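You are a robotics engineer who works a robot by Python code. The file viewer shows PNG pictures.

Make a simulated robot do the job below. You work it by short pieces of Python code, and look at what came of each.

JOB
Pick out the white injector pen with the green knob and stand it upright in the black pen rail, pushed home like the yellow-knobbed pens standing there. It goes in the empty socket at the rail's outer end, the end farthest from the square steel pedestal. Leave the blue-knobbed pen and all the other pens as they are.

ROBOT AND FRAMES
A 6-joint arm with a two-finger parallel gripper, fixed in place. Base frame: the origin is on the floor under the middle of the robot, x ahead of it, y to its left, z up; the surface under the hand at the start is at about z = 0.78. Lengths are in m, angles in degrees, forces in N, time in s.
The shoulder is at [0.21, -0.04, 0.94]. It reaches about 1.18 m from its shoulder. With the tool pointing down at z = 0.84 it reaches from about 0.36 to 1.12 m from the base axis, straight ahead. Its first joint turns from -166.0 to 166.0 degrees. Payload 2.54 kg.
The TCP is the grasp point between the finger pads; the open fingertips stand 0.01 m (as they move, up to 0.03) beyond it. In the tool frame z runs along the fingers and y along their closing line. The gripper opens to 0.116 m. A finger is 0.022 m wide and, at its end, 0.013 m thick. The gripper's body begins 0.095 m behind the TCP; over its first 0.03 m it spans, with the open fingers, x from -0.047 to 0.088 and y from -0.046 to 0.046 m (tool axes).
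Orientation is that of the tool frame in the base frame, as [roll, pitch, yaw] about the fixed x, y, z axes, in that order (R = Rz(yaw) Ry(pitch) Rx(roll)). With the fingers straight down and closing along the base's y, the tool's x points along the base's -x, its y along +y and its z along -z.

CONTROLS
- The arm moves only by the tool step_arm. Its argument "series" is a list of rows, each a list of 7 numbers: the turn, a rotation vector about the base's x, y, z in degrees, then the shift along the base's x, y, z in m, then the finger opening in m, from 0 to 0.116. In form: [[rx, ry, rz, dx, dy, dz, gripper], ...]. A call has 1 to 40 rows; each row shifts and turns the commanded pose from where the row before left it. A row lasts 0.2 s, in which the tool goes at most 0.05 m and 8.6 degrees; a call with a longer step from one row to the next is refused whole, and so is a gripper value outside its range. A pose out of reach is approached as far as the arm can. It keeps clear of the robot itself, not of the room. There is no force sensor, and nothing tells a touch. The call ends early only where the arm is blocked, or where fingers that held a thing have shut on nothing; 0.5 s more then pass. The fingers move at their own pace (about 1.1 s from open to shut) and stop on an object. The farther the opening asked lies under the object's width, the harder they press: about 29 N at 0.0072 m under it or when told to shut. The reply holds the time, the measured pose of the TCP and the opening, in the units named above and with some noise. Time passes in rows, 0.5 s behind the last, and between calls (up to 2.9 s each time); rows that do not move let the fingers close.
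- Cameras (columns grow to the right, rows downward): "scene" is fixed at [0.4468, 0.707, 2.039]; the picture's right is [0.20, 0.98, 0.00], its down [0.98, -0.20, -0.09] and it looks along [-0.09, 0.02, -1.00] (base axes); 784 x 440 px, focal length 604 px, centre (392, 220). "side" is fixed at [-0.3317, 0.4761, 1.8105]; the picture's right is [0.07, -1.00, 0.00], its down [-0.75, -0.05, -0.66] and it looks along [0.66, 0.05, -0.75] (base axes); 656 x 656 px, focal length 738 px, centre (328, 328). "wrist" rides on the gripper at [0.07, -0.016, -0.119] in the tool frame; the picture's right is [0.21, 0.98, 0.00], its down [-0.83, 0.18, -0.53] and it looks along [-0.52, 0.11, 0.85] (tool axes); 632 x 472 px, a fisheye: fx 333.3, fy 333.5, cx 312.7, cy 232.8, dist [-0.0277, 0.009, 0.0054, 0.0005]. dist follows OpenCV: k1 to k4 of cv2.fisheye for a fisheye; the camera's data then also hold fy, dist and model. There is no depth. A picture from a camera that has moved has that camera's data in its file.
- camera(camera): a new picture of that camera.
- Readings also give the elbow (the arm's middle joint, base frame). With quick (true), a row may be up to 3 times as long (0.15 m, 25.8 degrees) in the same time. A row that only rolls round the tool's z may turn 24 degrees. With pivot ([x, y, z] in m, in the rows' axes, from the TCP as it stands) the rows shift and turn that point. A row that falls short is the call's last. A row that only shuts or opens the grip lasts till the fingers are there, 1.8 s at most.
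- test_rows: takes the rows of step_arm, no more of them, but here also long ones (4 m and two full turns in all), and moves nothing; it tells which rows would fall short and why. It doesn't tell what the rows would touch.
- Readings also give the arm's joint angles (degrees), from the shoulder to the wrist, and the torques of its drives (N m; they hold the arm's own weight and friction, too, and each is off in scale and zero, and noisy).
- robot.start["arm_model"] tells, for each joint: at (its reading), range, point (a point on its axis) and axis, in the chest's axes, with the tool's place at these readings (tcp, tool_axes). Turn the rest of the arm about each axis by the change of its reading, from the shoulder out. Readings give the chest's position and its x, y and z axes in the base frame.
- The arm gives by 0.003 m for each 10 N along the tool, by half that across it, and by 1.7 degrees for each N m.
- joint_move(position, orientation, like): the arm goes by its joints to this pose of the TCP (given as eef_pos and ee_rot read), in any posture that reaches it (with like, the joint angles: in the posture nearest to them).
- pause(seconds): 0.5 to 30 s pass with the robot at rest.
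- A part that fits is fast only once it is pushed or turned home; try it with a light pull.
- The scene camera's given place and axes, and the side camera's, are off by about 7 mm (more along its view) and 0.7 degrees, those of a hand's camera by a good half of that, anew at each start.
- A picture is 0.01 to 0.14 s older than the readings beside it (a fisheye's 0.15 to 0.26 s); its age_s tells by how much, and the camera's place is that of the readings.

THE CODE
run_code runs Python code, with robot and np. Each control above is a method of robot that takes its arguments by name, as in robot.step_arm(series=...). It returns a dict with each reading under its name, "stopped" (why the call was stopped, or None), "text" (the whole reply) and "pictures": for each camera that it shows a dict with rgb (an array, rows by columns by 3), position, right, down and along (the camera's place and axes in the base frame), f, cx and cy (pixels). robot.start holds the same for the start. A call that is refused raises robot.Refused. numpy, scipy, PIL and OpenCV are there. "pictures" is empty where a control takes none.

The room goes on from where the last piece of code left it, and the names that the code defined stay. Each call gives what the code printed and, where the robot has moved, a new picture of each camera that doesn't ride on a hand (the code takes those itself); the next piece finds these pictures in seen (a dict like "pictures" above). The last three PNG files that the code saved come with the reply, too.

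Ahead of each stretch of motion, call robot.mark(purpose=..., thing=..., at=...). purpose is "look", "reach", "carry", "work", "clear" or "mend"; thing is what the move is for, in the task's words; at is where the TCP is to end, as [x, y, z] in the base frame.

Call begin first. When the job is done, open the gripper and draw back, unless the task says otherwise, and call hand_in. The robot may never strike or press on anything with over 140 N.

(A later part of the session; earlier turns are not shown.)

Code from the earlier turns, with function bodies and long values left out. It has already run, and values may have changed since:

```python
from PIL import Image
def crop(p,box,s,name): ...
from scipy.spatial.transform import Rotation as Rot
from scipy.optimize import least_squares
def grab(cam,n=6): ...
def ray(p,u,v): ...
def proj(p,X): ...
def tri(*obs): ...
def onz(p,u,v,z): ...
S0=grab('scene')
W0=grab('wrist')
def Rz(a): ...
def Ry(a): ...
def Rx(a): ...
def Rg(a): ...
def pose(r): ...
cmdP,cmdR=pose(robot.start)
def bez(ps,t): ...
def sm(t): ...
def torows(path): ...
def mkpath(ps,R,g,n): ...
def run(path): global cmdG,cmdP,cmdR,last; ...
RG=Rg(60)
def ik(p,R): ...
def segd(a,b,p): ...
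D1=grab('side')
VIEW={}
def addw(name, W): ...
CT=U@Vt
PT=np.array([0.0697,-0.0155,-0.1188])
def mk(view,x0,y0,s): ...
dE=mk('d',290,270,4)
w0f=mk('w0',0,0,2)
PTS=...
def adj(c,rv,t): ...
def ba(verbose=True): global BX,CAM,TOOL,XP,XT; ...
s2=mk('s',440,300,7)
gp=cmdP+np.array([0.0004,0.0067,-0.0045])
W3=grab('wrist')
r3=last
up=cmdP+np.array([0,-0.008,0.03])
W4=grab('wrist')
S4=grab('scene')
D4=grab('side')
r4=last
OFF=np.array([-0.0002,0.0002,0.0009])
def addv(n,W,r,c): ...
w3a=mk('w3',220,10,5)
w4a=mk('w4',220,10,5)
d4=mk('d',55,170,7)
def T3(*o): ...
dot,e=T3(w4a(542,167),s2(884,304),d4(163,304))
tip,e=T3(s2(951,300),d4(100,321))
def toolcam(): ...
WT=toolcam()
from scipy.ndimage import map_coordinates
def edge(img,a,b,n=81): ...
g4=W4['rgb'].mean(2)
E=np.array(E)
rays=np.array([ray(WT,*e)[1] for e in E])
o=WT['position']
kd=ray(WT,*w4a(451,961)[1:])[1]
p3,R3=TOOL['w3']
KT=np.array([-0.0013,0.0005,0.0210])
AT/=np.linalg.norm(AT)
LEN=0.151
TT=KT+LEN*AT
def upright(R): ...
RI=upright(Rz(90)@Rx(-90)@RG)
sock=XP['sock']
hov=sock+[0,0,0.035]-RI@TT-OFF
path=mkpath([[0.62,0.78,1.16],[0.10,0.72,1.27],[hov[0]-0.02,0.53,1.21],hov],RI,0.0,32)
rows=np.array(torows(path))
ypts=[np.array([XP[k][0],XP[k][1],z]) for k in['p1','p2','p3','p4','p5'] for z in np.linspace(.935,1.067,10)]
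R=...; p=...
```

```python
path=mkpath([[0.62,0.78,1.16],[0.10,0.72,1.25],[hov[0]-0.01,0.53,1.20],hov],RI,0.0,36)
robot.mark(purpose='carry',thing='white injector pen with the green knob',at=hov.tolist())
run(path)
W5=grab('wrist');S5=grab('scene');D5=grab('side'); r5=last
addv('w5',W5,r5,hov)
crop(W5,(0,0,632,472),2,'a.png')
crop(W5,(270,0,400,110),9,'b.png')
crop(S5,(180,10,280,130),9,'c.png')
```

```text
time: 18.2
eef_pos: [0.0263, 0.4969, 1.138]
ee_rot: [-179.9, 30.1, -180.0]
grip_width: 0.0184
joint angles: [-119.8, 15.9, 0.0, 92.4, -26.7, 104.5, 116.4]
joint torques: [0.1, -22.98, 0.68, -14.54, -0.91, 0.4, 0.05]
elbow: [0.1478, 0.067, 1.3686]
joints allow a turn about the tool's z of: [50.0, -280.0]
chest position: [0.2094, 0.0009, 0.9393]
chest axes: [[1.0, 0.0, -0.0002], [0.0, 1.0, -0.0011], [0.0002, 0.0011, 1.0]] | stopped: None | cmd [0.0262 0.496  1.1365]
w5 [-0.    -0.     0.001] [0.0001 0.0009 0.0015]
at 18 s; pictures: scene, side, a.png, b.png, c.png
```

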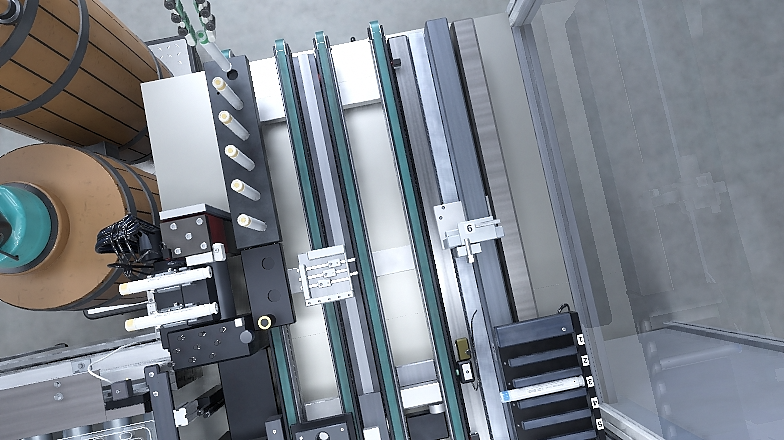

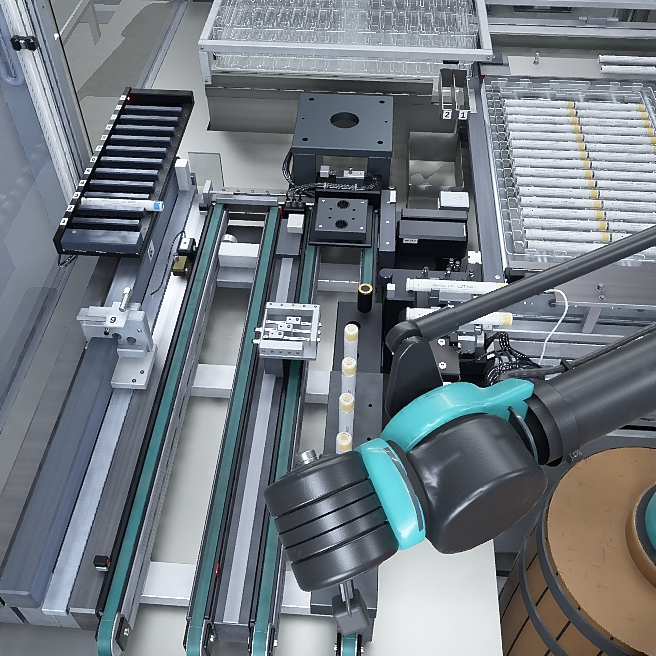

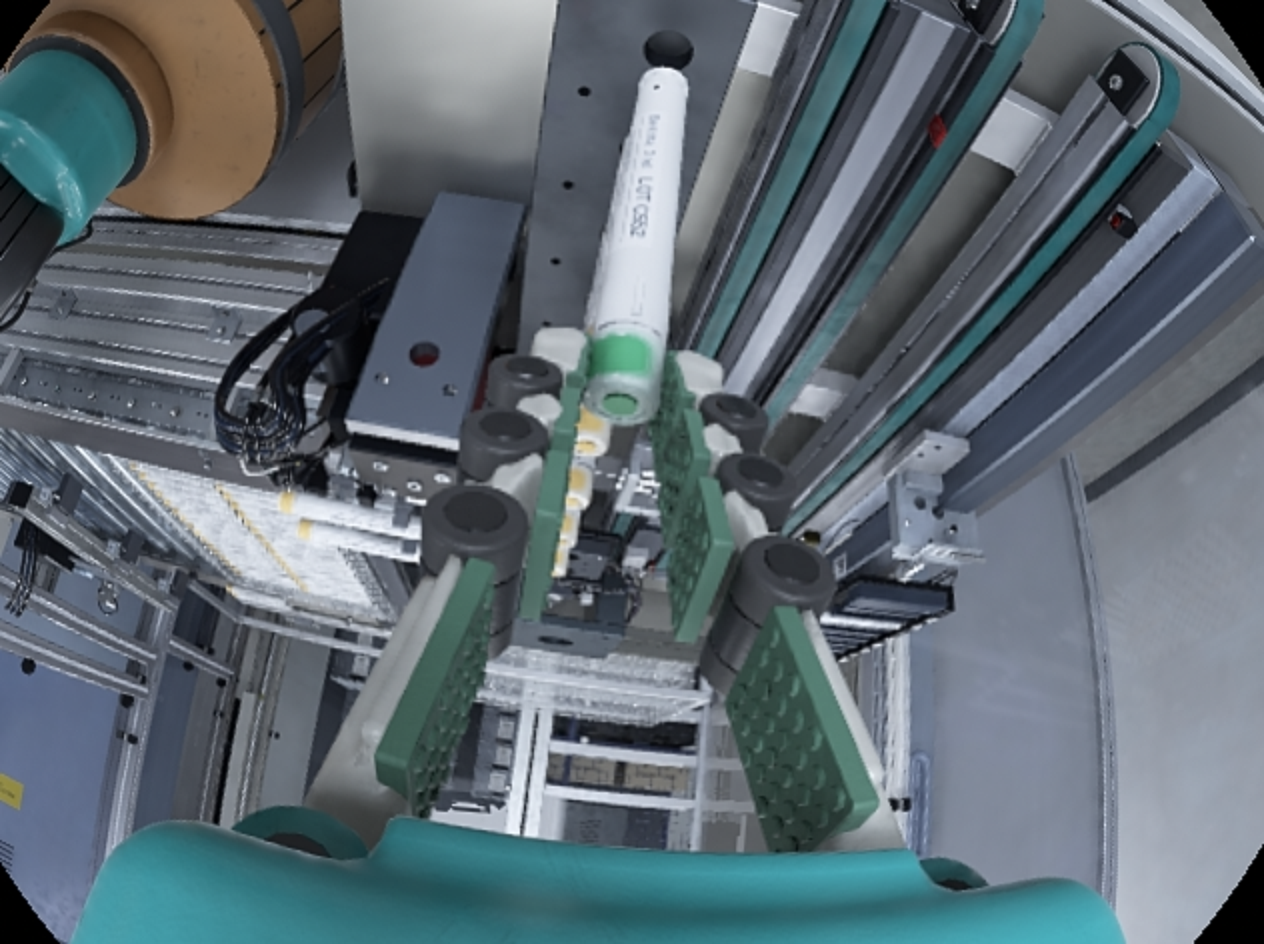

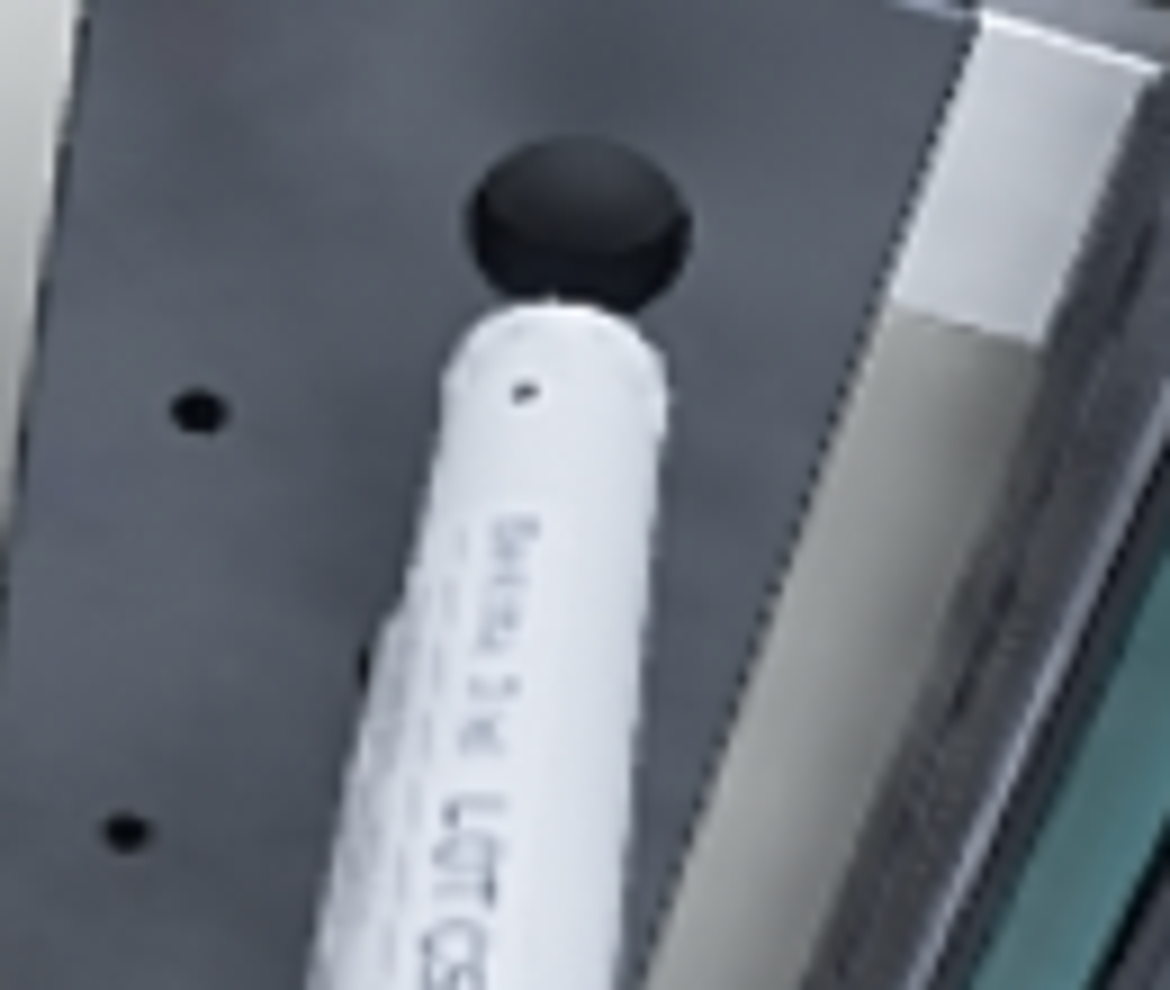

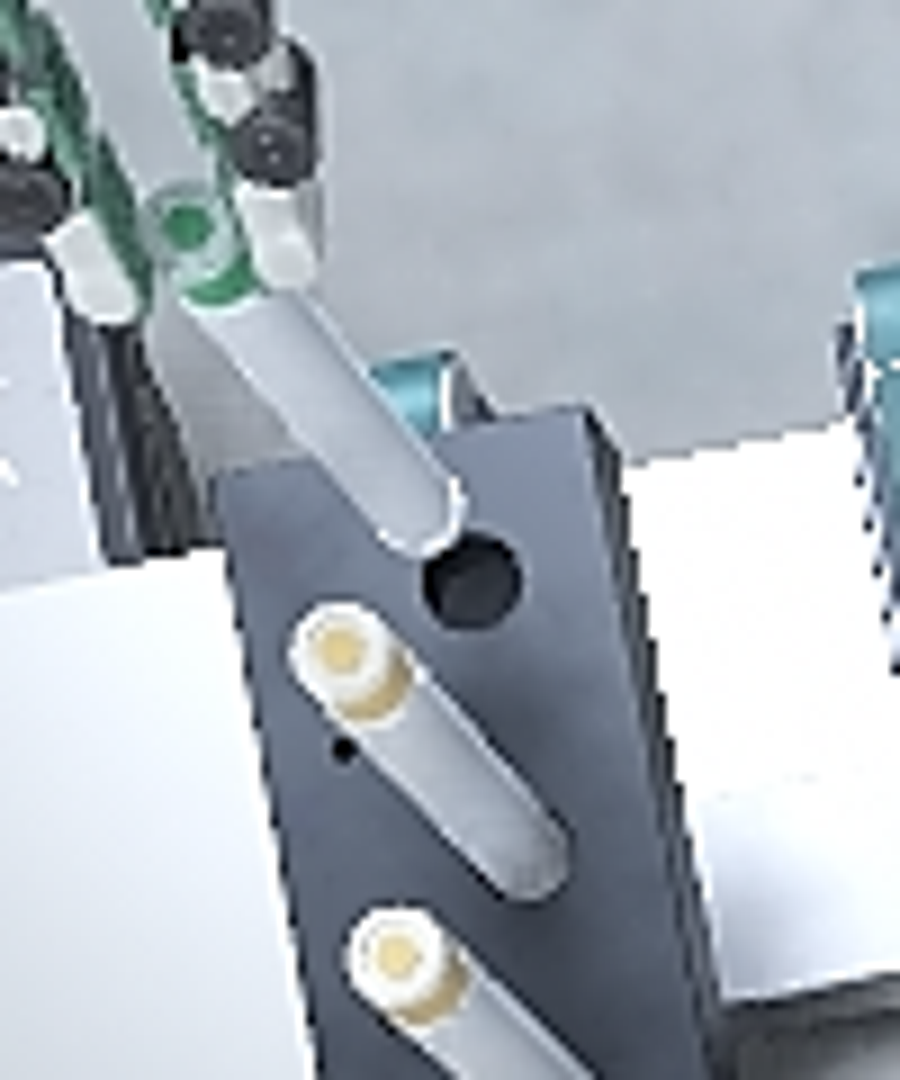

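```python
w5a=mk('w5',270,0,9); w5f=mk('w5',0,0,2); s5=mk('s',180,10,9)
PTS['sock'].append(w5a(578,229)); PTS['h1'].append(w5a(199,412)); PTS['h2'].append(w5a(126,832)); PTS['h3'].append(w5f(555.5,261))
PTS['sc'].append(w5f(414,486)); PTS['sc1'].append(w5f(381,467)); PTS['sc2'].append(w5f(442,479))
PTS['bigh']=[dE(547,581),w0f(423,537),w5f(424,354)]
PTS['b1']=[dE(621,544),w0f(379,554),w5f(382,379)]; PTS['b2']=[dE(482,535),w0f(452,568),w5f(450,390)]
ba(False)
for k in['sock','h1','h2','h3','c1','c2','p1','p2','p3']: print(k,XP[k])
def circ(c,r,a): a=np.radians(a); return c+r*np.stack([np.cos(a),np.sin(a),0*a],1)
def fitcirc(cam,img,c,r,angs,fixr=False,m=0.0025):
    g=img['rgb'].mean(2); c=np.array(c,float)
    for it in range(2):
        A=proj(cam,circ(c,r-m,angs)); B=proj(cam,circ(c,r+m,angs)); o=0 if cam.get('model') else .5
        Q=np.array([onz(cam,*(edge(g,a-o,b-o)+o),c[2]) for a,b in zip(A,B)])
        s=least_squares(lambda x:(np.linalg.norm(Q[:,:2]-x[:2],axis=1)-(r if fixr else x[2]))*1000,[c[0],c[1],r],loss='soft_l1',f_scale=.2); c[:2]=s.x[:2]; r=s.x[2]
    return c,round(r,5),round(s.fun.std(),3)
print('socket w5',fitcirc(CAM['w5'],W5,XP['sock'],0.0105,np.arange(50,311,10.)))
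print('socket w0',fitcirc(CAM['w0'],W0,XP['sock'],0.0105,np.arange(0,360,10.)))
print('socket s',fitcirc(CAM['s'],S0,XP['sock'],0.0105,np.arange(0,360,10.),m=.004))
print('socket d',fitcirc(CAM['d'],D1,XP['sock'],0.0105,np.arange(0,360,10.),m=.004))
p,R=TOOL['w5']; tip=p+R@TT; print('tip model',tip,'knob',p+R@KT)
print('knob tri',T3(s5(186,227),w5f(620.4,404.4)))
print('tip w5',fitcirc(CAM['w5'],W5,tip,0.0095,np.arange(95,266,10.)),fitcirc(CAM['w5'],W5,tip,0.0095,np.arange(95,266,10.),True))
print('tip s',fitcirc(CAM['s'],S5,tip,0.0095,np.arange(-55,111,10.),True,m=.004))
print(w5a(525,391),w4a(542,167))
```

```text
cost 57.40165789001501
[[ 0.0011 -0.0091 -0.0011  0.0018  0.0075 -0.0001]
 [ 0.0019 -0.0074  0.0008 -0.0026  0.0033 -0.0049]
 [-0.0048  0.0011  0.0029 -0.0021  0.0017  0.0013]
 [ 0.0007  0.0002 -0.0005  0.0003 -0.0001  0.0002]
 [-0.0007 -0.0003 -0.001   0.0001  0.0002 -0.0011]
 [ 0.0006 -0.0004  0.0002  0.0005 -0.0004  0.0005]
 [ 0.0009 -0.0003  0.0004 -0.0008  0.0001  0.001 ]
 [-0.0012  0.0005 -0.0002 -0.      0.0004 -0.0006]
 [-0.0003  0.0002 -0.0002 -0.0002 -0.0002 -0.0001]]
sock [0.0376 0.4967 0.9353]
h1 [0.0677 0.4646 0.9347]
h2 [0.1255 0.4647 0.9347]
h3 [0.1833 0.4648 0.9346]
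c1 [0.0048 0.4475 0.9346]
c2 [0.005  0.5259 0.9324]
p1 [0.0953 0.4967 1.0672]
p2 [0.1531 0.4968 1.068 ]
p3 [0.2108 0.4968 1.068 ]
socket w5 (array([0.0377, 0.4969, 0.9353]), np.float64(0.01052), np.float64(0.118))
socket w0 (array([0.0378, 0.4967, 0.9353]), np.float64(0.01045), np.float64(0.191))
socket s (array([0.0382, 0.4965, 0.9353]), np.float64(0.0104), np.float64(0.213))
socket d (array([0.0373, 0.4968, 0.9353]), np.float64(0.01053), np.float64(0.149))
tip model [0.0377 0.4971 0.969 ] knob [0.0375 0.4965 1.12  ]
knob tri (array([0.0357, 0.4961, 1.1214]), [0.0003, 0.0003])
tip w5 (array([0.0382, 0.497 , 0.969 ]), np.float64(0.00944), np.float64(0.129)) (array([0.0383, 0.497 , 0.969 ]), np.float64(0.0095), np.float64(0.128))
tip s (array([0.0343, 0.4952, 0.969 ]), np.float64(0.0095), np.float64(0.803))
('w5', 327.8333333333333, 42.94444444444444) ('w4', 327.9, 42.9)
at 18 s; pictures: none, as the robot has not moved
```

```python
from PIL import ImageDraw
def over(img,cam,box,s,curves,name):
    im=Image.fromarray(img['rgb']).crop(box); im=im.resize((im.width*s,im.height*s),Image.BICUBIC); d=ImageDraw.Draw(im); o=.5 if cam.get('model') else 0
    for X,col in curves:
        q=(proj(cam,X)+o-box[:2])*s; d.line([tuple(a) for a in q],fill=col,width=1)
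    im.save(name)
A=np.arange(0,361,10.); t5=np.array([0.0382,0.497,0.969])
over(S5,CAM['s'],(190,22,250,115),14,[(circ(t5,.0095,A),'red'),(circ(p+R@KT,.0095,A),'red'),(circ(p+R@KT,.004,A),'red'),(circ(XP['sock'],.0105,A),'yellow'),(circ(XP['p1'],.0095,A),'red'),(circ(XP['p1'],.004,A),'red')],'a.png')
u=proj(CAM['w5'],t5)[0]; print(T3(('w5',*u),s5(421,511)))
print(proj(CAM['s'],t5)[0],s5(421,511))
```

```text
(array([0.0359, 0.4966, 0.9732]), [0.0001, 0.0001])
[227.8862  68.6722] ('s', 226.77777777777777, 66.77777777777777)
at 18 s; pictures: a.png
```

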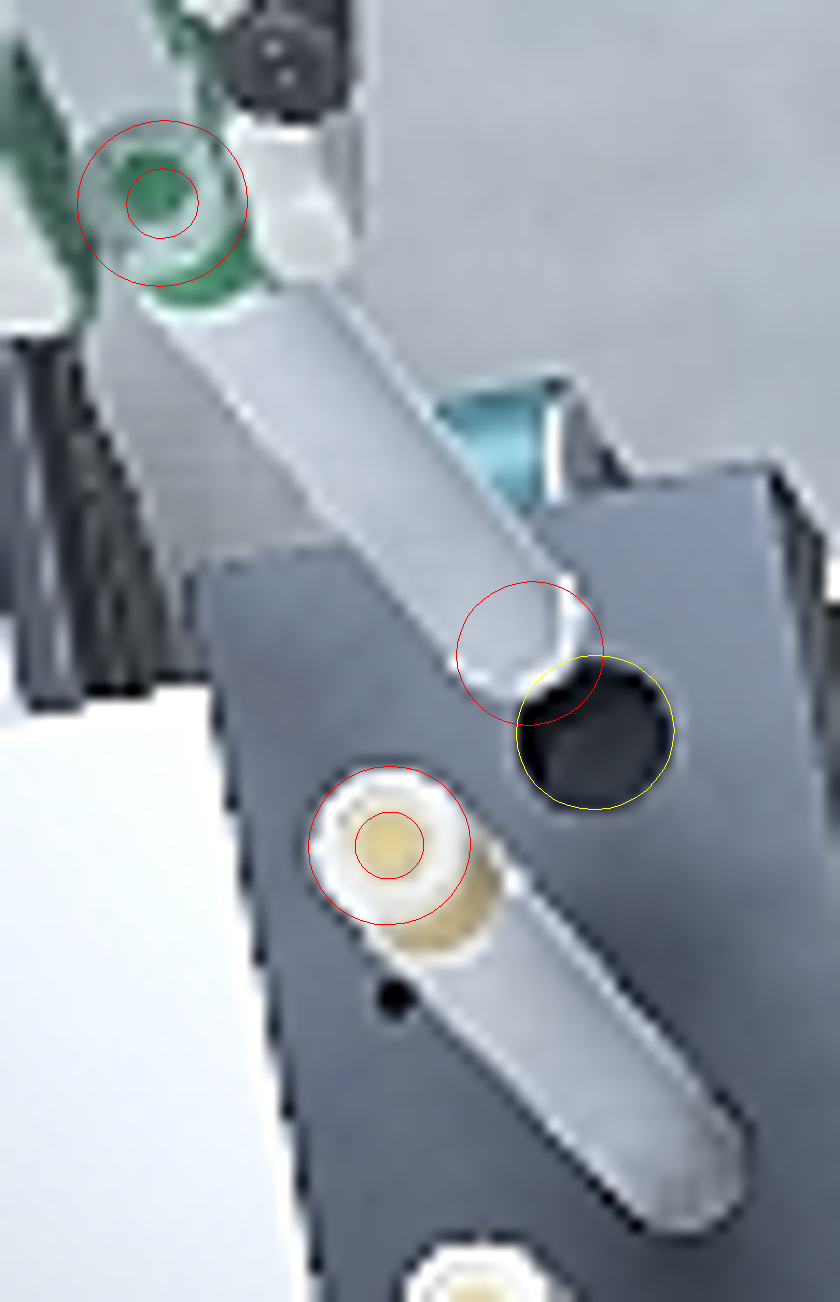

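```python
low=cmdP+np.array([0.0017,0.0001,-0.031])
robot.mark(purpose='carry',thing='white injector pen with the green knob',at=low.tolist())
run(mkpath([low],RI,0.0,5))
W6=grab('wrist');S6=grab('scene',10); r6=last
addv('w6',W6,r6,low)
crop(W6,(280,0,380,80),12,'a.png')
crop(S6,(195,28,255,115),14,'b.png')
```

```text
time: 19.5
eef_pos: [0.0283, 0.4968, 1.1054]
ee_rot: [-179.9, 30.1, -180.0]
grip_width: 0.0184
joint angles: [-119.7, 16.2, 0.0, 97.1, -26.7, 104.4, 116.2]
joint torques: [0.72, -23.54, 0.7, -14.55, -0.89, 0.36, 0.02]
elbow: [0.1506, 0.0662, 1.367]
joints allow a turn about the tool's z of: [50.0, -280.0]
chest position: [0.2094, 0.0009, 0.9392]
chest axes: [[1.0, 0.0, -0.0002], [0.0, 1.0, -0.0011], [0.0002, 0.0011, 1.0]] | stopped: None | cmd [0.0279 0.4961 1.1055]
w6 [ 0.0002 -0.0003 -0.0009] [ 0.0004  0.0007 -0.0001]
at 20 s; pictures: scene, side, a.png, b.png
```

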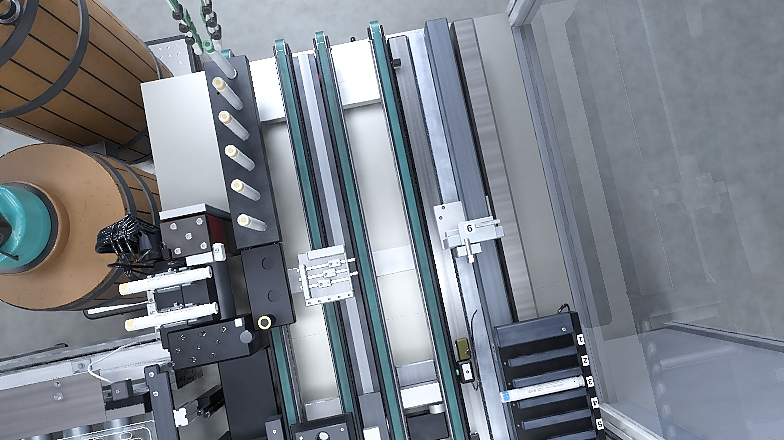

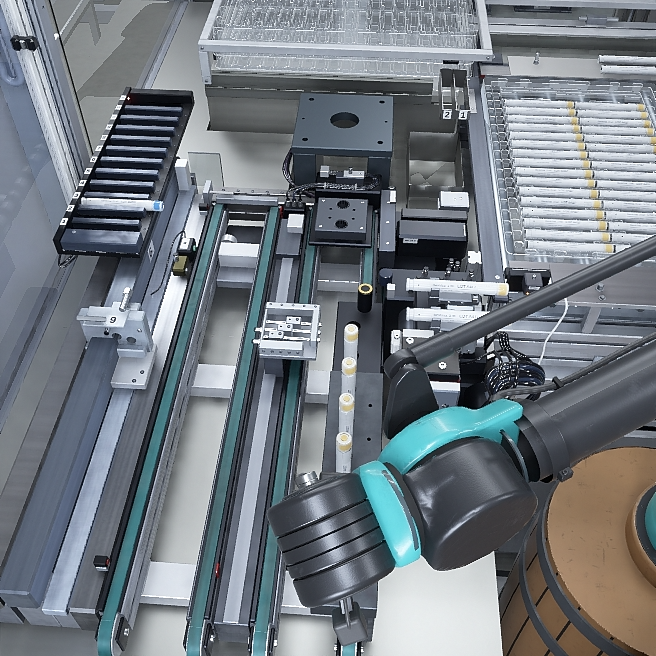

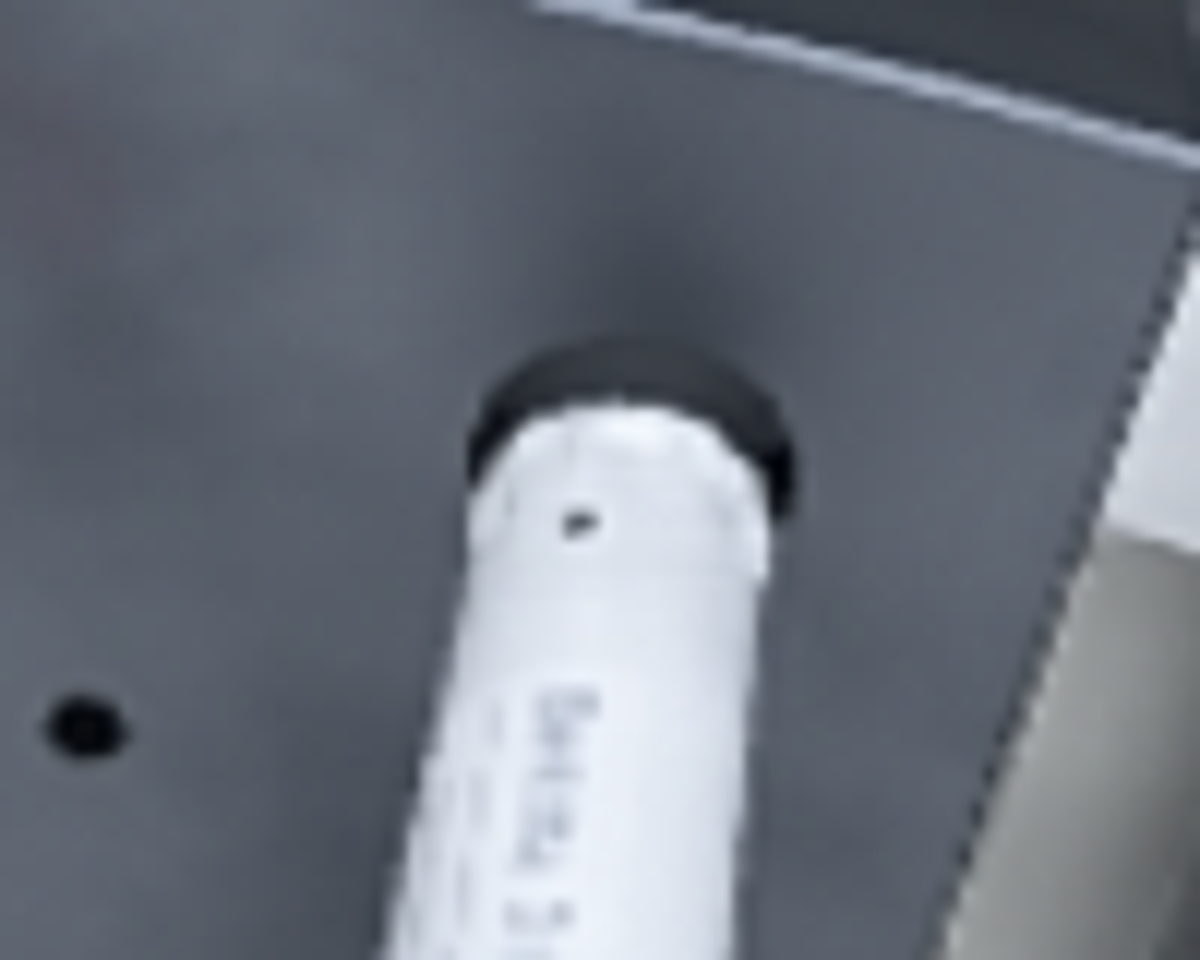

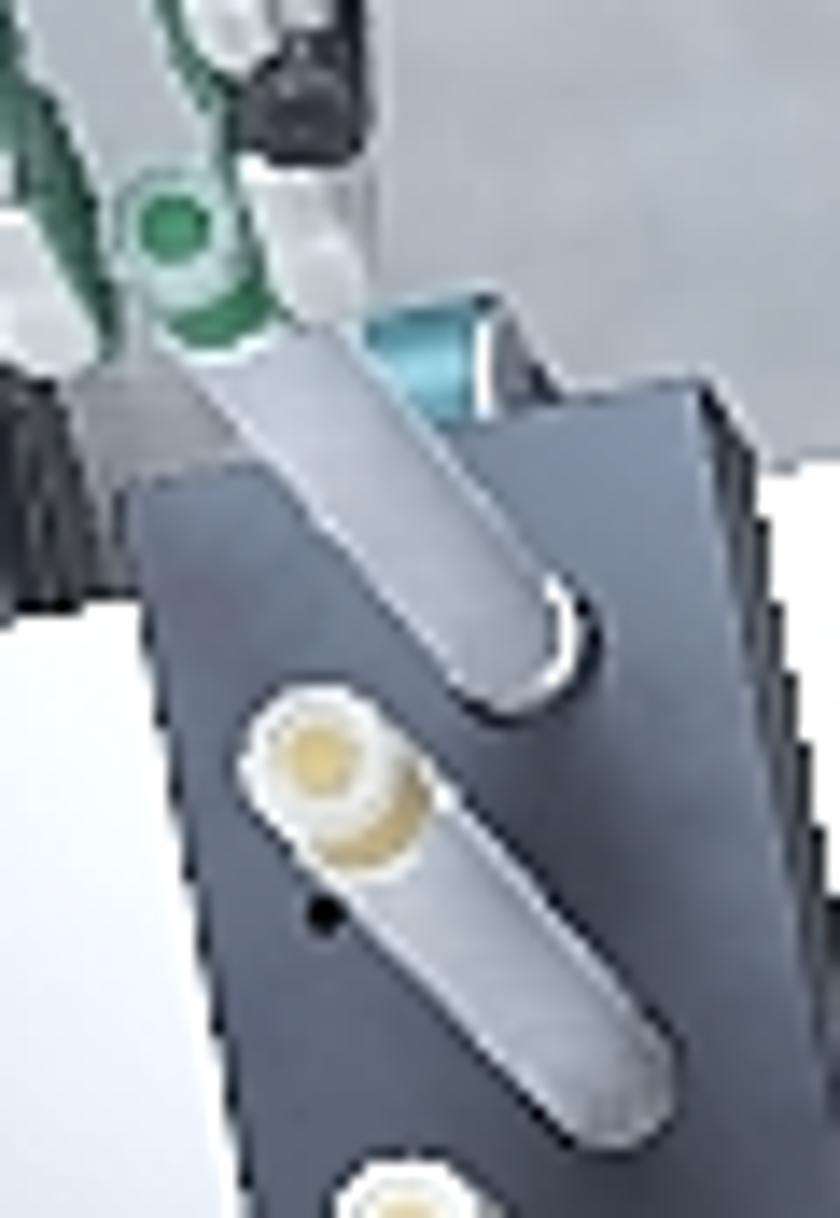

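```python
w6a=mk('w6',280,0,12); s6=mk('s',195,28,14)
PTS['h1'].append(w6a(86,727)); PTS['sock'].append(w6a(632,468))
ba(False)
print(XP['sock'],XP['p1'],XP['p2'])
sk,_,_=r_=fitcirc(CAM['w6'],W6,XP['sock'],0.0105,np.arange(95,256,8.),True,m=.0012); print('socket',r_)
t6,_,_=r_=fitcirc(CAM['w6'],W6,[0.0377,0.4967,0.9415],0.0093,np.arange(95,266,10.)); print('tip',r_)
u=proj(CAM['w6'],t6)[0]; print('tip tri',T3(('w6',*u),s6(512,635)))
u=proj(CAM['w6'],sk)[0]; print('sock tri',T3(('w6',*u),s5(473,581)))
print('knob',T3(s6(175,228),('w6',*w5f(620.4,404.4)[1:])))
print(TOOL['w6'][0],cmdP)
```

```text
cost 57.855088376477354
[[ 0.0016 -0.0092 -0.001   0.0016  0.0073 -0.0003]
 [ 0.0022 -0.0073  0.0008 -0.0026  0.0032 -0.0051]
 [-0.0048  0.0012  0.0028 -0.0022  0.0017  0.0016]
 [ 0.0009  0.0002 -0.0005  0.0003  0.0001  0.0002]
 [-0.0006 -0.0002 -0.001   0.0001  0.0002 -0.0011]
 [ 0.0006 -0.0004  0.0002  0.0005 -0.0004  0.0005]
 [ 0.0009 -0.0003  0.0004 -0.0008  0.0001  0.001 ]
 [-0.0012  0.0005 -0.0002 -0.      0.0004 -0.0006]
 [-0.0001  0.0003 -0.0002 -0.0003 -0.0001 -0.0001]
 [-0.0003 -0.0001 -0.0001  0.0001 -0.0003  0.0001]]
[0.0376 0.4969 0.9349] [0.0954 0.4969 1.0669] [0.1532 0.497  1.0676]
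socket (array([0.0377, 0.497 , 0.9349]), np.float64(0.0105), np.float64(0.135))
tip (array([0.0386, 0.4969, 0.9415]), np.float64(0.00934), np.float64(0.14))
tip tri (array([0.0382, 0.4969, 0.9422]), [0.0001, 0.0001])
sock tri (array([0.0379, 0.4969, 0.9346]), [0.0, 0.0])
knob (array([0.0384, 0.4965, 1.0891]), [0.0001, 0.0001])
[0.0281 0.496  1.1058] [0.0279 0.4961 1.1055]
at 20 s; pictures: none, as the robot has not moved
```

```python
ins=cmdP+np.array([-0.0004,0.0001,-0.020])
robot.mark(purpose='carry',thing='white injector pen with the green knob',at=ins.tolist())
run(mkpath([ins+[0,0,0.016],ins],RI,0.0,7))
def look():
    W=grab('wrist');S=grab('scene',10)
    crop(W,(250,0,390,230),5,'a.png'); crop(S,(195,28,255,115),12,'b.png'); return W,S
W7,S7=look(); r7=last
```

```text
time: 21.2
eef_pos: [0.0278, 0.4962, 1.0877]
ee_rot: [-179.9, 30.1, -180.0]
grip_width: 0.0184
joint angles: [-119.7, 16.5, 0.0, 99.7, -26.7, 104.4, 116.3]
joint torques: [-0.15, -23.04, 0.4, -14.43, -0.86, 0.4, 0.07]
elbow: [0.1475, 0.0705, 1.3694]
joints allow a turn about the tool's z of: [50.0, -280.0]
chest position: [0.2094, 0.0009, 0.9393]
chest axes: [[1.0, 0.0, -0.0002], [0.0, 1.0, -0.0011], [0.0002, 0.0011, 1.0]] | stopped: None | cmd [0.0275 0.4962 1.0855]
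at 21 s; pictures: scene, side, a.png, b.png
```

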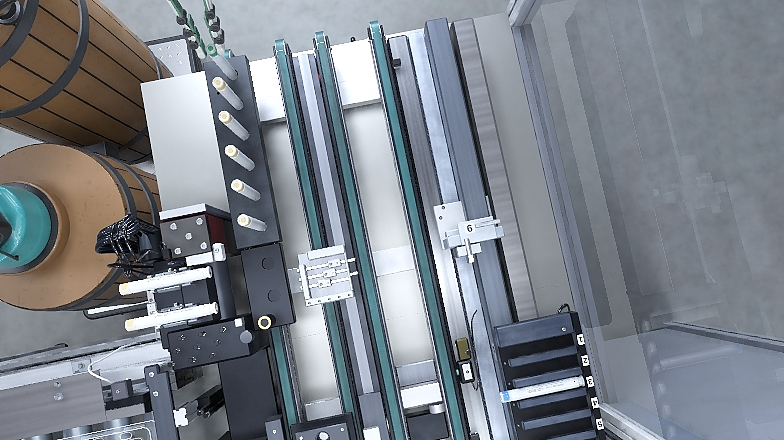

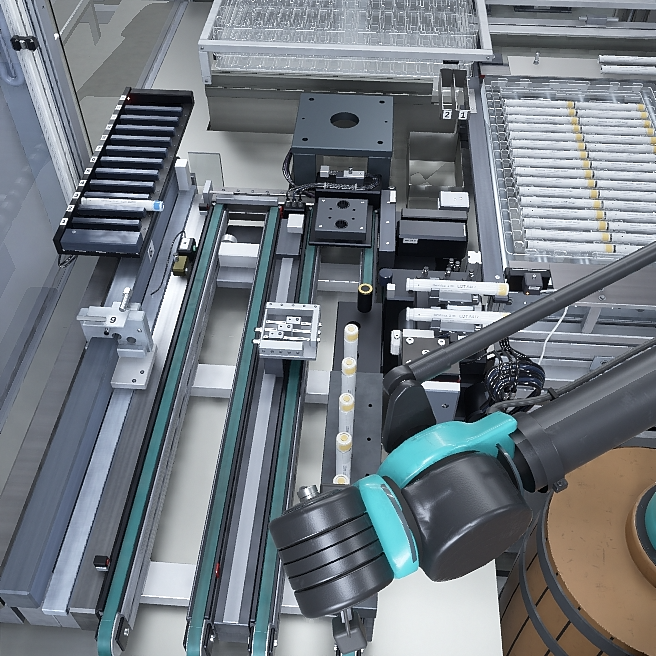

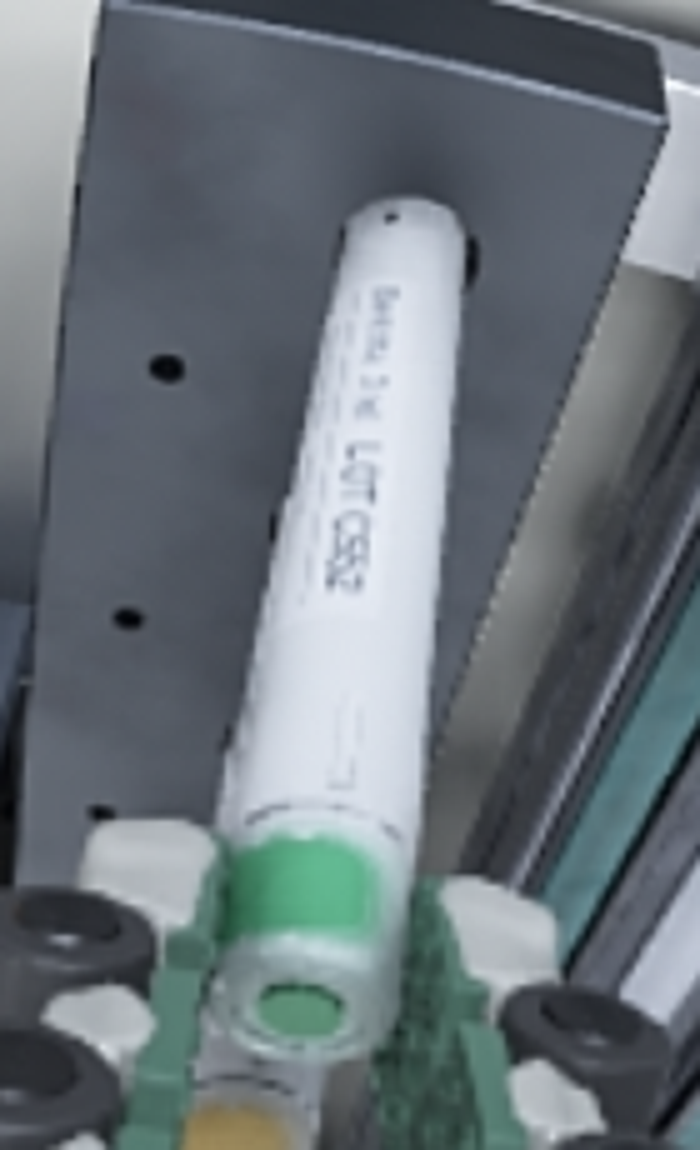

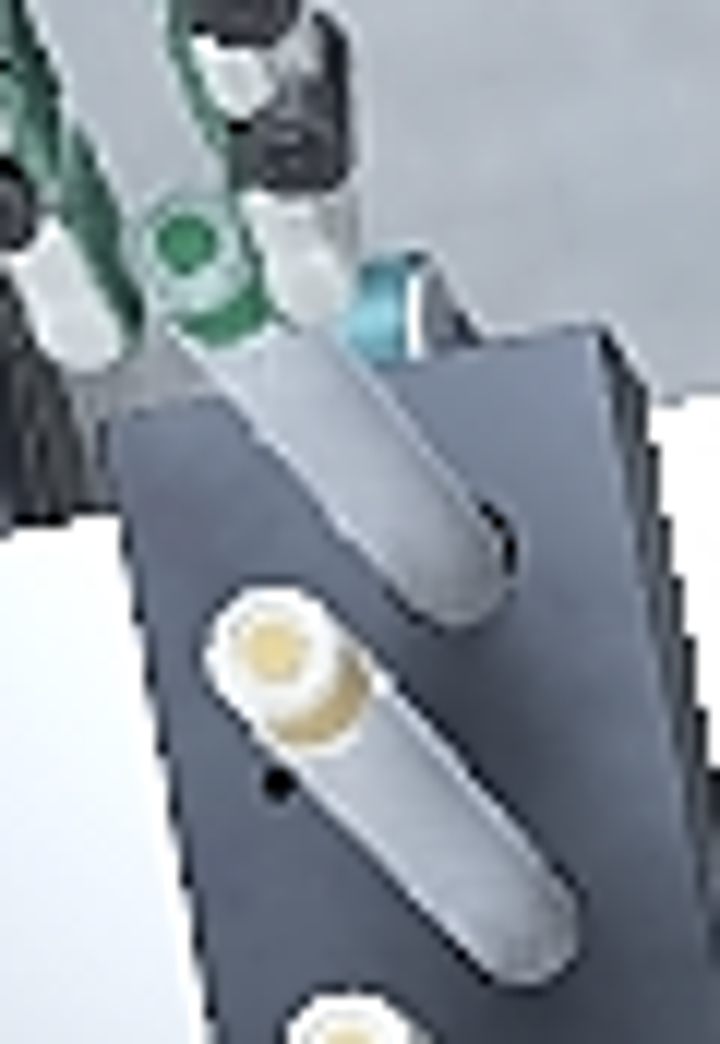

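```python
prs=cmdP+np.array([0,0.0002,-0.007])
robot.mark(purpose='work',thing='white injector pen with the green knob',at=prs.tolist())
run(mkpath([prs],RI,0.0,5))
W8,S8=look(); r8=last
addw('t',W8); print(VIEW.pop('t')['p']); addw('t',W7); print(VIEW.pop('t')['p'])
```

```text
time: 22.3
eef_pos: [0.0276, 0.4961, 1.0845]
ee_rot: [180.0, 30.3, -180.0]
grip_width: 0.0184
joint angles: [-119.8, 16.7, 0.0, 100.2, -26.9, 104.5, 116.4]
joint torques: [0.13, -21.13, 0.82, -9.56, 0.48, -0.06, 0.02]
elbow: [0.1463, 0.0683, 1.3657]
joints allow a turn about the tool's z of: [50.0, -280.0]
chest position: [0.2112, 0.0003, 0.9392]
chest axes: [[1.0, 0.0, -0.0002], [0.0, 1.0, -0.0007], [0.0002, 0.0007, 1.0]] | stopped: None | cmd [0.0275 0.4964 1.0785]
[0.0269 0.4956 1.0839]
[0.0268 0.4959 1.0871]
at 22 s; pictures: scene, side, a.png, b.png
```

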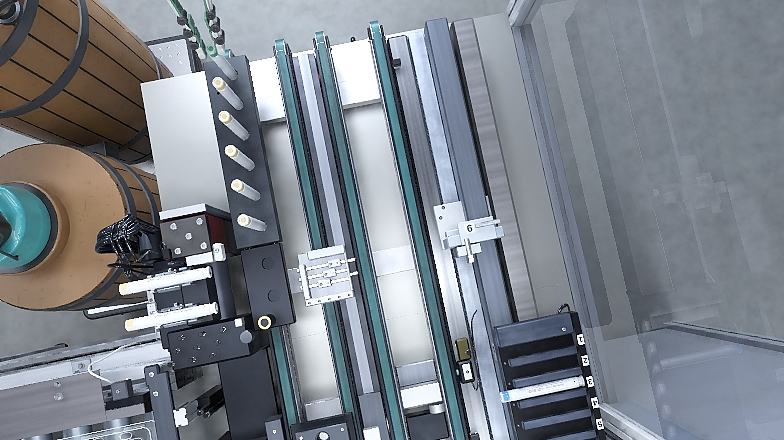

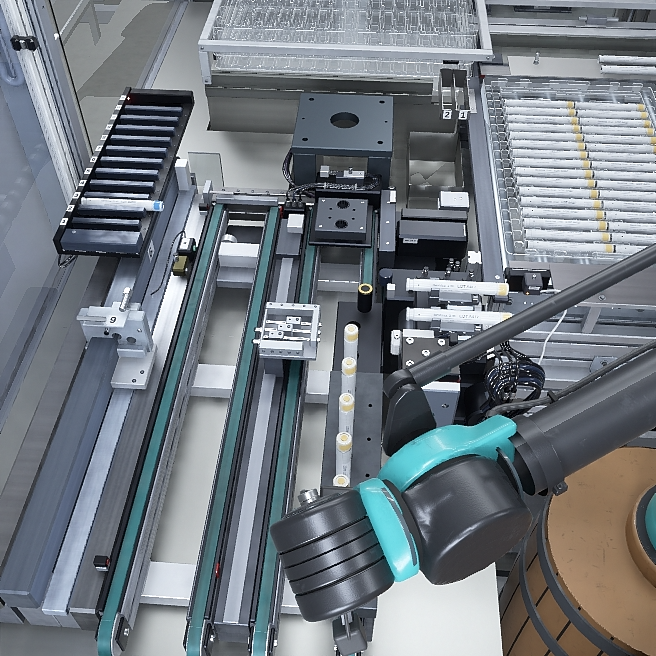

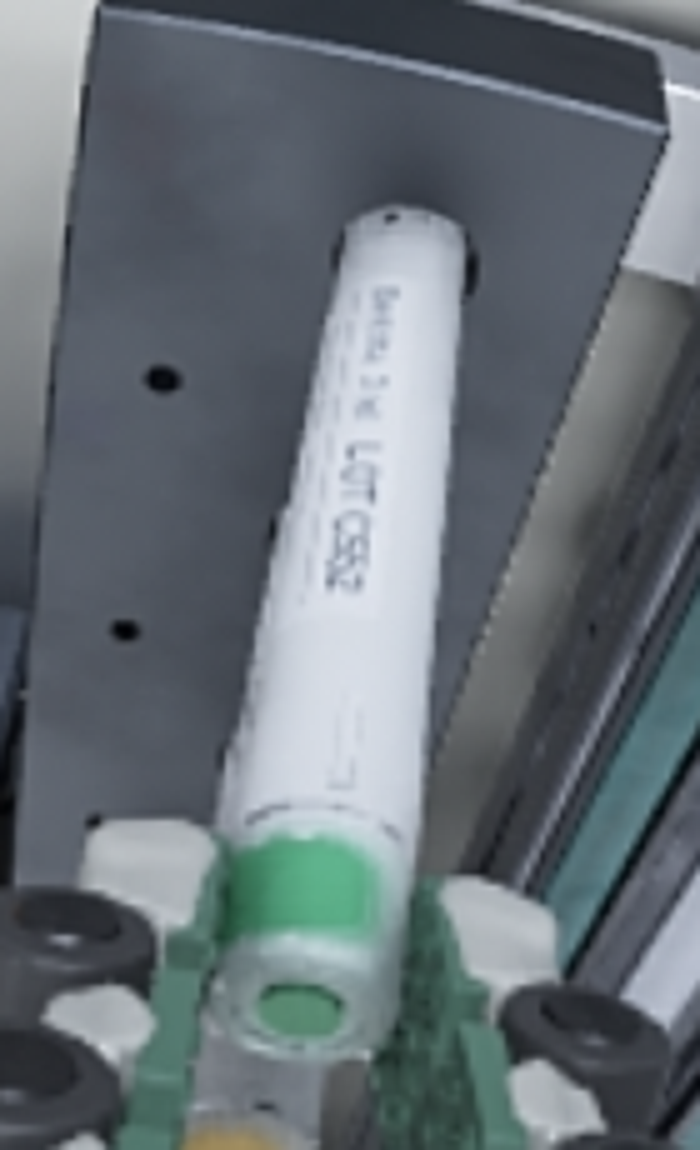

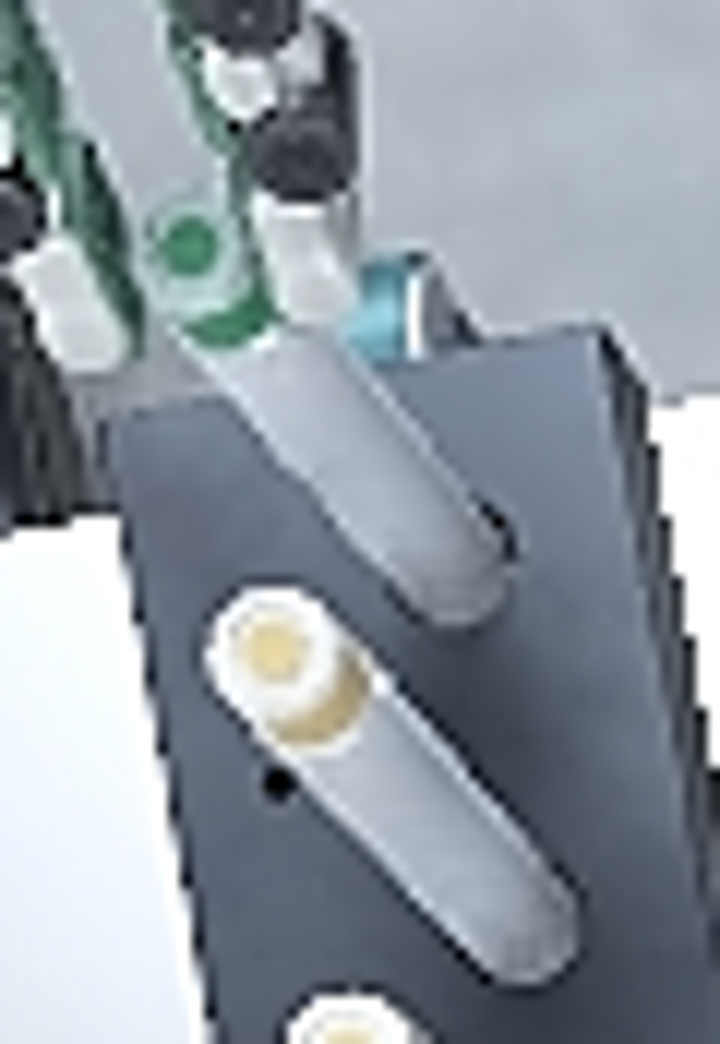

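```python
addw('w7',W7); VIEW['w7']['p']=(VIEW['w7']['p']+pose(r7)[0]+ins+OFF)/3
addw('w8',W8); VIEW['w8']['p']=(VIEW['w8']['p']+pose(r8)[0])/2
def blob(img,u,v,r=5,dark=True):
    g=img['rgb'].mean(2); u0,v0=int(round(u)),int(round(v)); P=g[v0-r:v0+r+1,u0-r:u0+r+1]; bg=np.median(P); w=np.clip(bg-P-0.25*(bg-P.min()),0,None); yy,xx=np.mgrid[-r:r+1,-r:r+1]
    return np.array([u0+(w*xx).sum()/w.sum(),v0+(w*yy).sum()/w.sum()])
w7a=mk('w7',250,0,5);w8a=mk('w8',250,0,5); s8=mk('s',195,28,12)
for f,W,n,d in[(w7a,W7,'w7',dict(h1=(167,368),h2=(128,618))),(w8a,W8,'w8',dict(h1=(163,379),h2=(125,630)))]:
    for k,xy in d.items():
        b=blob(W,*f(*xy)[1:]); PTS[k].append((n,*b)); print(n,k,b)
    print('dot',blob(W,327.9,42.9,2))
PTS['c1']+= [w7a(104,4),w8a(100,9)]; PTS['c2']+=[w7a(667,122),w8a(668,131)]
ba(False)
print([XP[k] for k in['sock','p1','p2','p3']])
print('knob7',T3(s8(187,243),w7a(301,1011)),'knob8',T3(s8(188,246),w8a(301,1011)))
Y=np.array([XP[k] for k in['p1','p2','p3','p4','p5']]); ex=np.array([np.polyval(np.polyfit(range(1,6),Y[:,i],1),0) for i in range(3)]); print('expected',ex,proj(CAM['s'],ex),s8(188,246),proj(CAM['w8'],ex),w8a(301,1011))
print(TOOL['w6'][0],TOOL['w7'][0],TOOL['w8'][0])
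crop(D1,(322,515,358,550),20,'a.png'); crop(W8,(310,28,355,68),20,'b.png'); crop(W0,(314,125,346,160),20,'c.png')
```

```text
w7 h1 [282.963   73.1809]
w7 h2 [275.2648 123.3555]
dot [327.6886  42.9988]
w8 h1 [282.0805  75.454 ]
w8 h2 [274.5916 125.6376]
dot [327.4113  42.6265]
cost 59.25139964886803
[[ 0.0018 -0.0089 -0.0014  0.002   0.0071 -0.0001]
 [ 0.0027 -0.0074  0.0005 -0.0027  0.0032 -0.0052]
 [-0.0052  0.0012  0.0028 -0.0019  0.0016  0.0014]
 [ 0.001   0.0002 -0.0008  0.0004  0.0002  0.0002]
 [-0.0006 -0.0002 -0.001   0.0001  0.0002 -0.0011]
 [ 0.0006 -0.0004  0.0002  0.0005 -0.0003  0.0005]
 [ 0.0009 -0.0003  0.0003 -0.0008  0.0001  0.001 ]
 [-0.0012  0.0005 -0.0002 -0.      0.0004 -0.0006]
 [ 0.      0.0001 -0.0002 -0.0002 -0.     -0.    ]
 [-0.0002 -0.0002 -0.      0.0002 -0.0002  0.0001]
 [-0.0003 -0.0001 -0.0001 -0.     -0.0003  0.0001]
 [-0.0001  0.0003  0.0002 -0.0003 -0.0001 -0.0002]]
[array([0.0375, 0.4972, 0.9351]), array([0.0952, 0.4971, 1.067 ]), array([0.153 , 0.4972, 1.0678]), array([0.2107, 0.4972, 1.0678])]
knob7 (array([0.0376, 0.4962, 1.0702]), [0.0, 0.0]) knob8 (array([0.0368, 0.4959, 1.0675]), [0.0002, 0.0002])
expected [0.0375 0.497  1.0668] [[211.6563  48.8792]] ('s', 210.66666666666666, 48.5) [[311.3579 201.7285]] ('w8', 309.7, 201.7)
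[0.0282 0.4962 1.1059] [0.0273 0.4958 1.0871] [0.027  0.4958 1.084 ]
at 22 s; pictures: a.png, b.png, c.png
```

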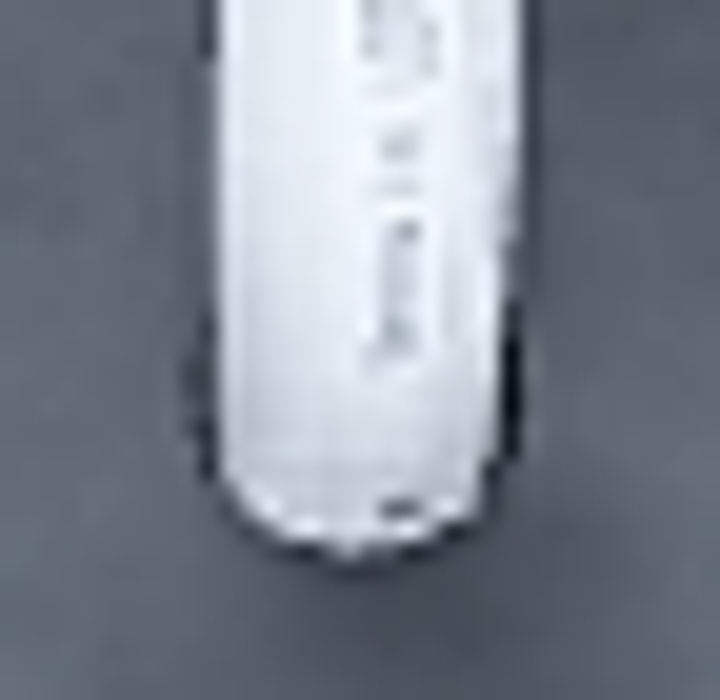

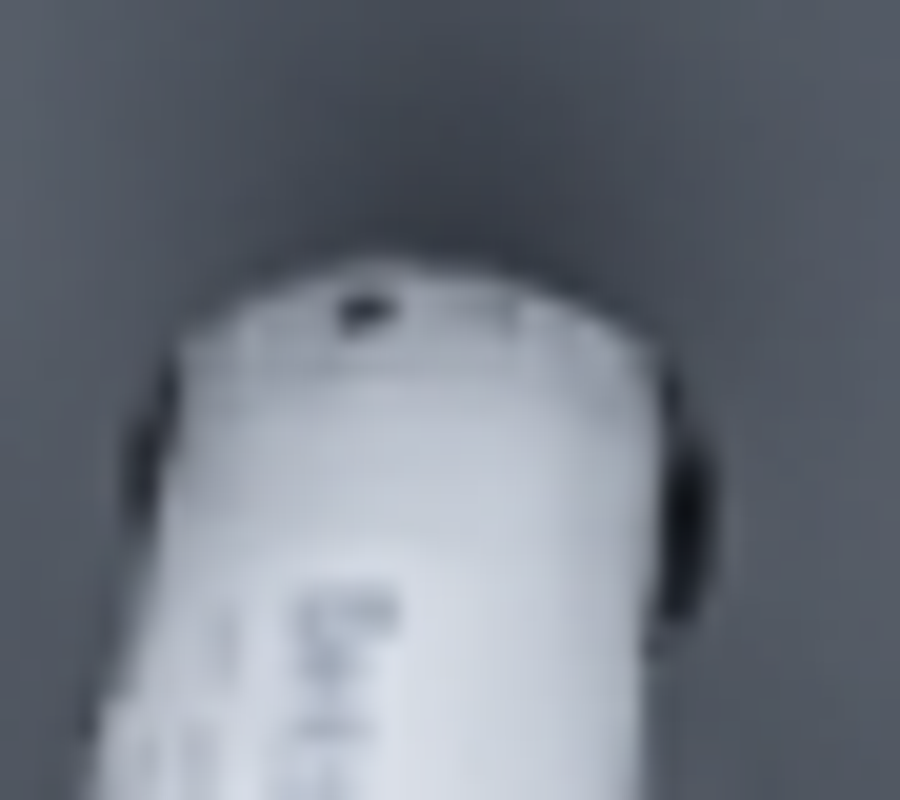

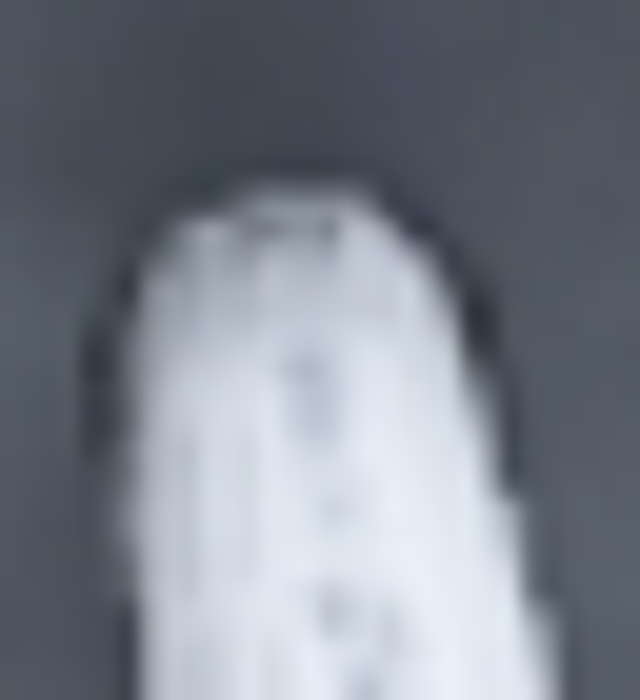

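```python
prs2=cmdP+np.array([0.0003,0.0005,-0.003])
robot.mark(purpose='work',thing='white injector pen with the green knob',at=prs2.tolist())
run(mkpath([prs2],RI,0.0,2))
W9=grab('wrist'); print('h1',blob(W9,282,75.5),'h2',blob(W9,274.6,125.6),'dot',blob(W9,327.9,42.9,2))
pull=np.array([prs2[0],prs2[1],1.0843])
robot.mark(purpose='work',thing='white injector pen with the green knob',at=pull.tolist())
run(mkpath([pull],RI,0.0,4))
W10,S10=look(); print('h1',blob(W10,282,75),'h2',blob(W10,274.6,125),'dot',blob(W10,327.9,42.9,2))
crop(W10,(310,28,355,68),20,'c.png')
```

```text
time: 23.1
eef_pos: [0.0283, 0.4956, 1.0834]
ee_rot: [-179.8, 30.3, -179.9]
grip_width: 0.0184
joint angles: [-119.8, 16.8, 0.0, 100.2, -27.0, 104.7, 116.2]
joint torques: [0.15, -20.12, 0.94, -6.41, 1.69, -0.42, -0.03]
elbow: [0.1451, 0.0712, 1.3684]
joints allow a turn about the tool's z of: [50.0, -280.0]
chest position: [0.2112, 0.0, 0.9392]
chest axes: [[1.0, 0.0, -0.0002], [0.0, 1.0, -0.0005], [0.0002, 0.0005, 1.0]] | stopped: None | cmd [0.0278 0.4969 1.0755]
h1 [282.3372  74.7348] h2 [274.8331 124.7056] dot [327.5372  42.1051]
time: 24.2
eef_pos: [0.0267, 0.497, 1.0853]
ee_rot: [-179.5, 30.0, -179.8]
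grip_width: 0.0184
joint angles: [-119.6, 16.7, 0.0, 99.9, -26.4, 104.5, 116.1]
joint torques: [0.65, -23.44, 0.36, -14.43, -0.83, 0.4, -0.05]
elbow: [0.1472, 0.0705, 1.3664]
joints allow a turn about the tool's z of: [50.0, -280.0]
chest position: [0.2112, 0.0007, 0.9392]
chest axes: [[1.0, 0.0, -0.0002], [0.0, 1.0, -0.0011], [0.0002, 0.0011, 1.0]] | stopped: None | cmd [0.0278 0.4969 1.0843]
h1 [282.7817  75.6599] h2 [275.0951 125.9084] dot [327.8078  41.7847]
at 24 s; pictures: scene, side, a.png, b.png, c.png
```

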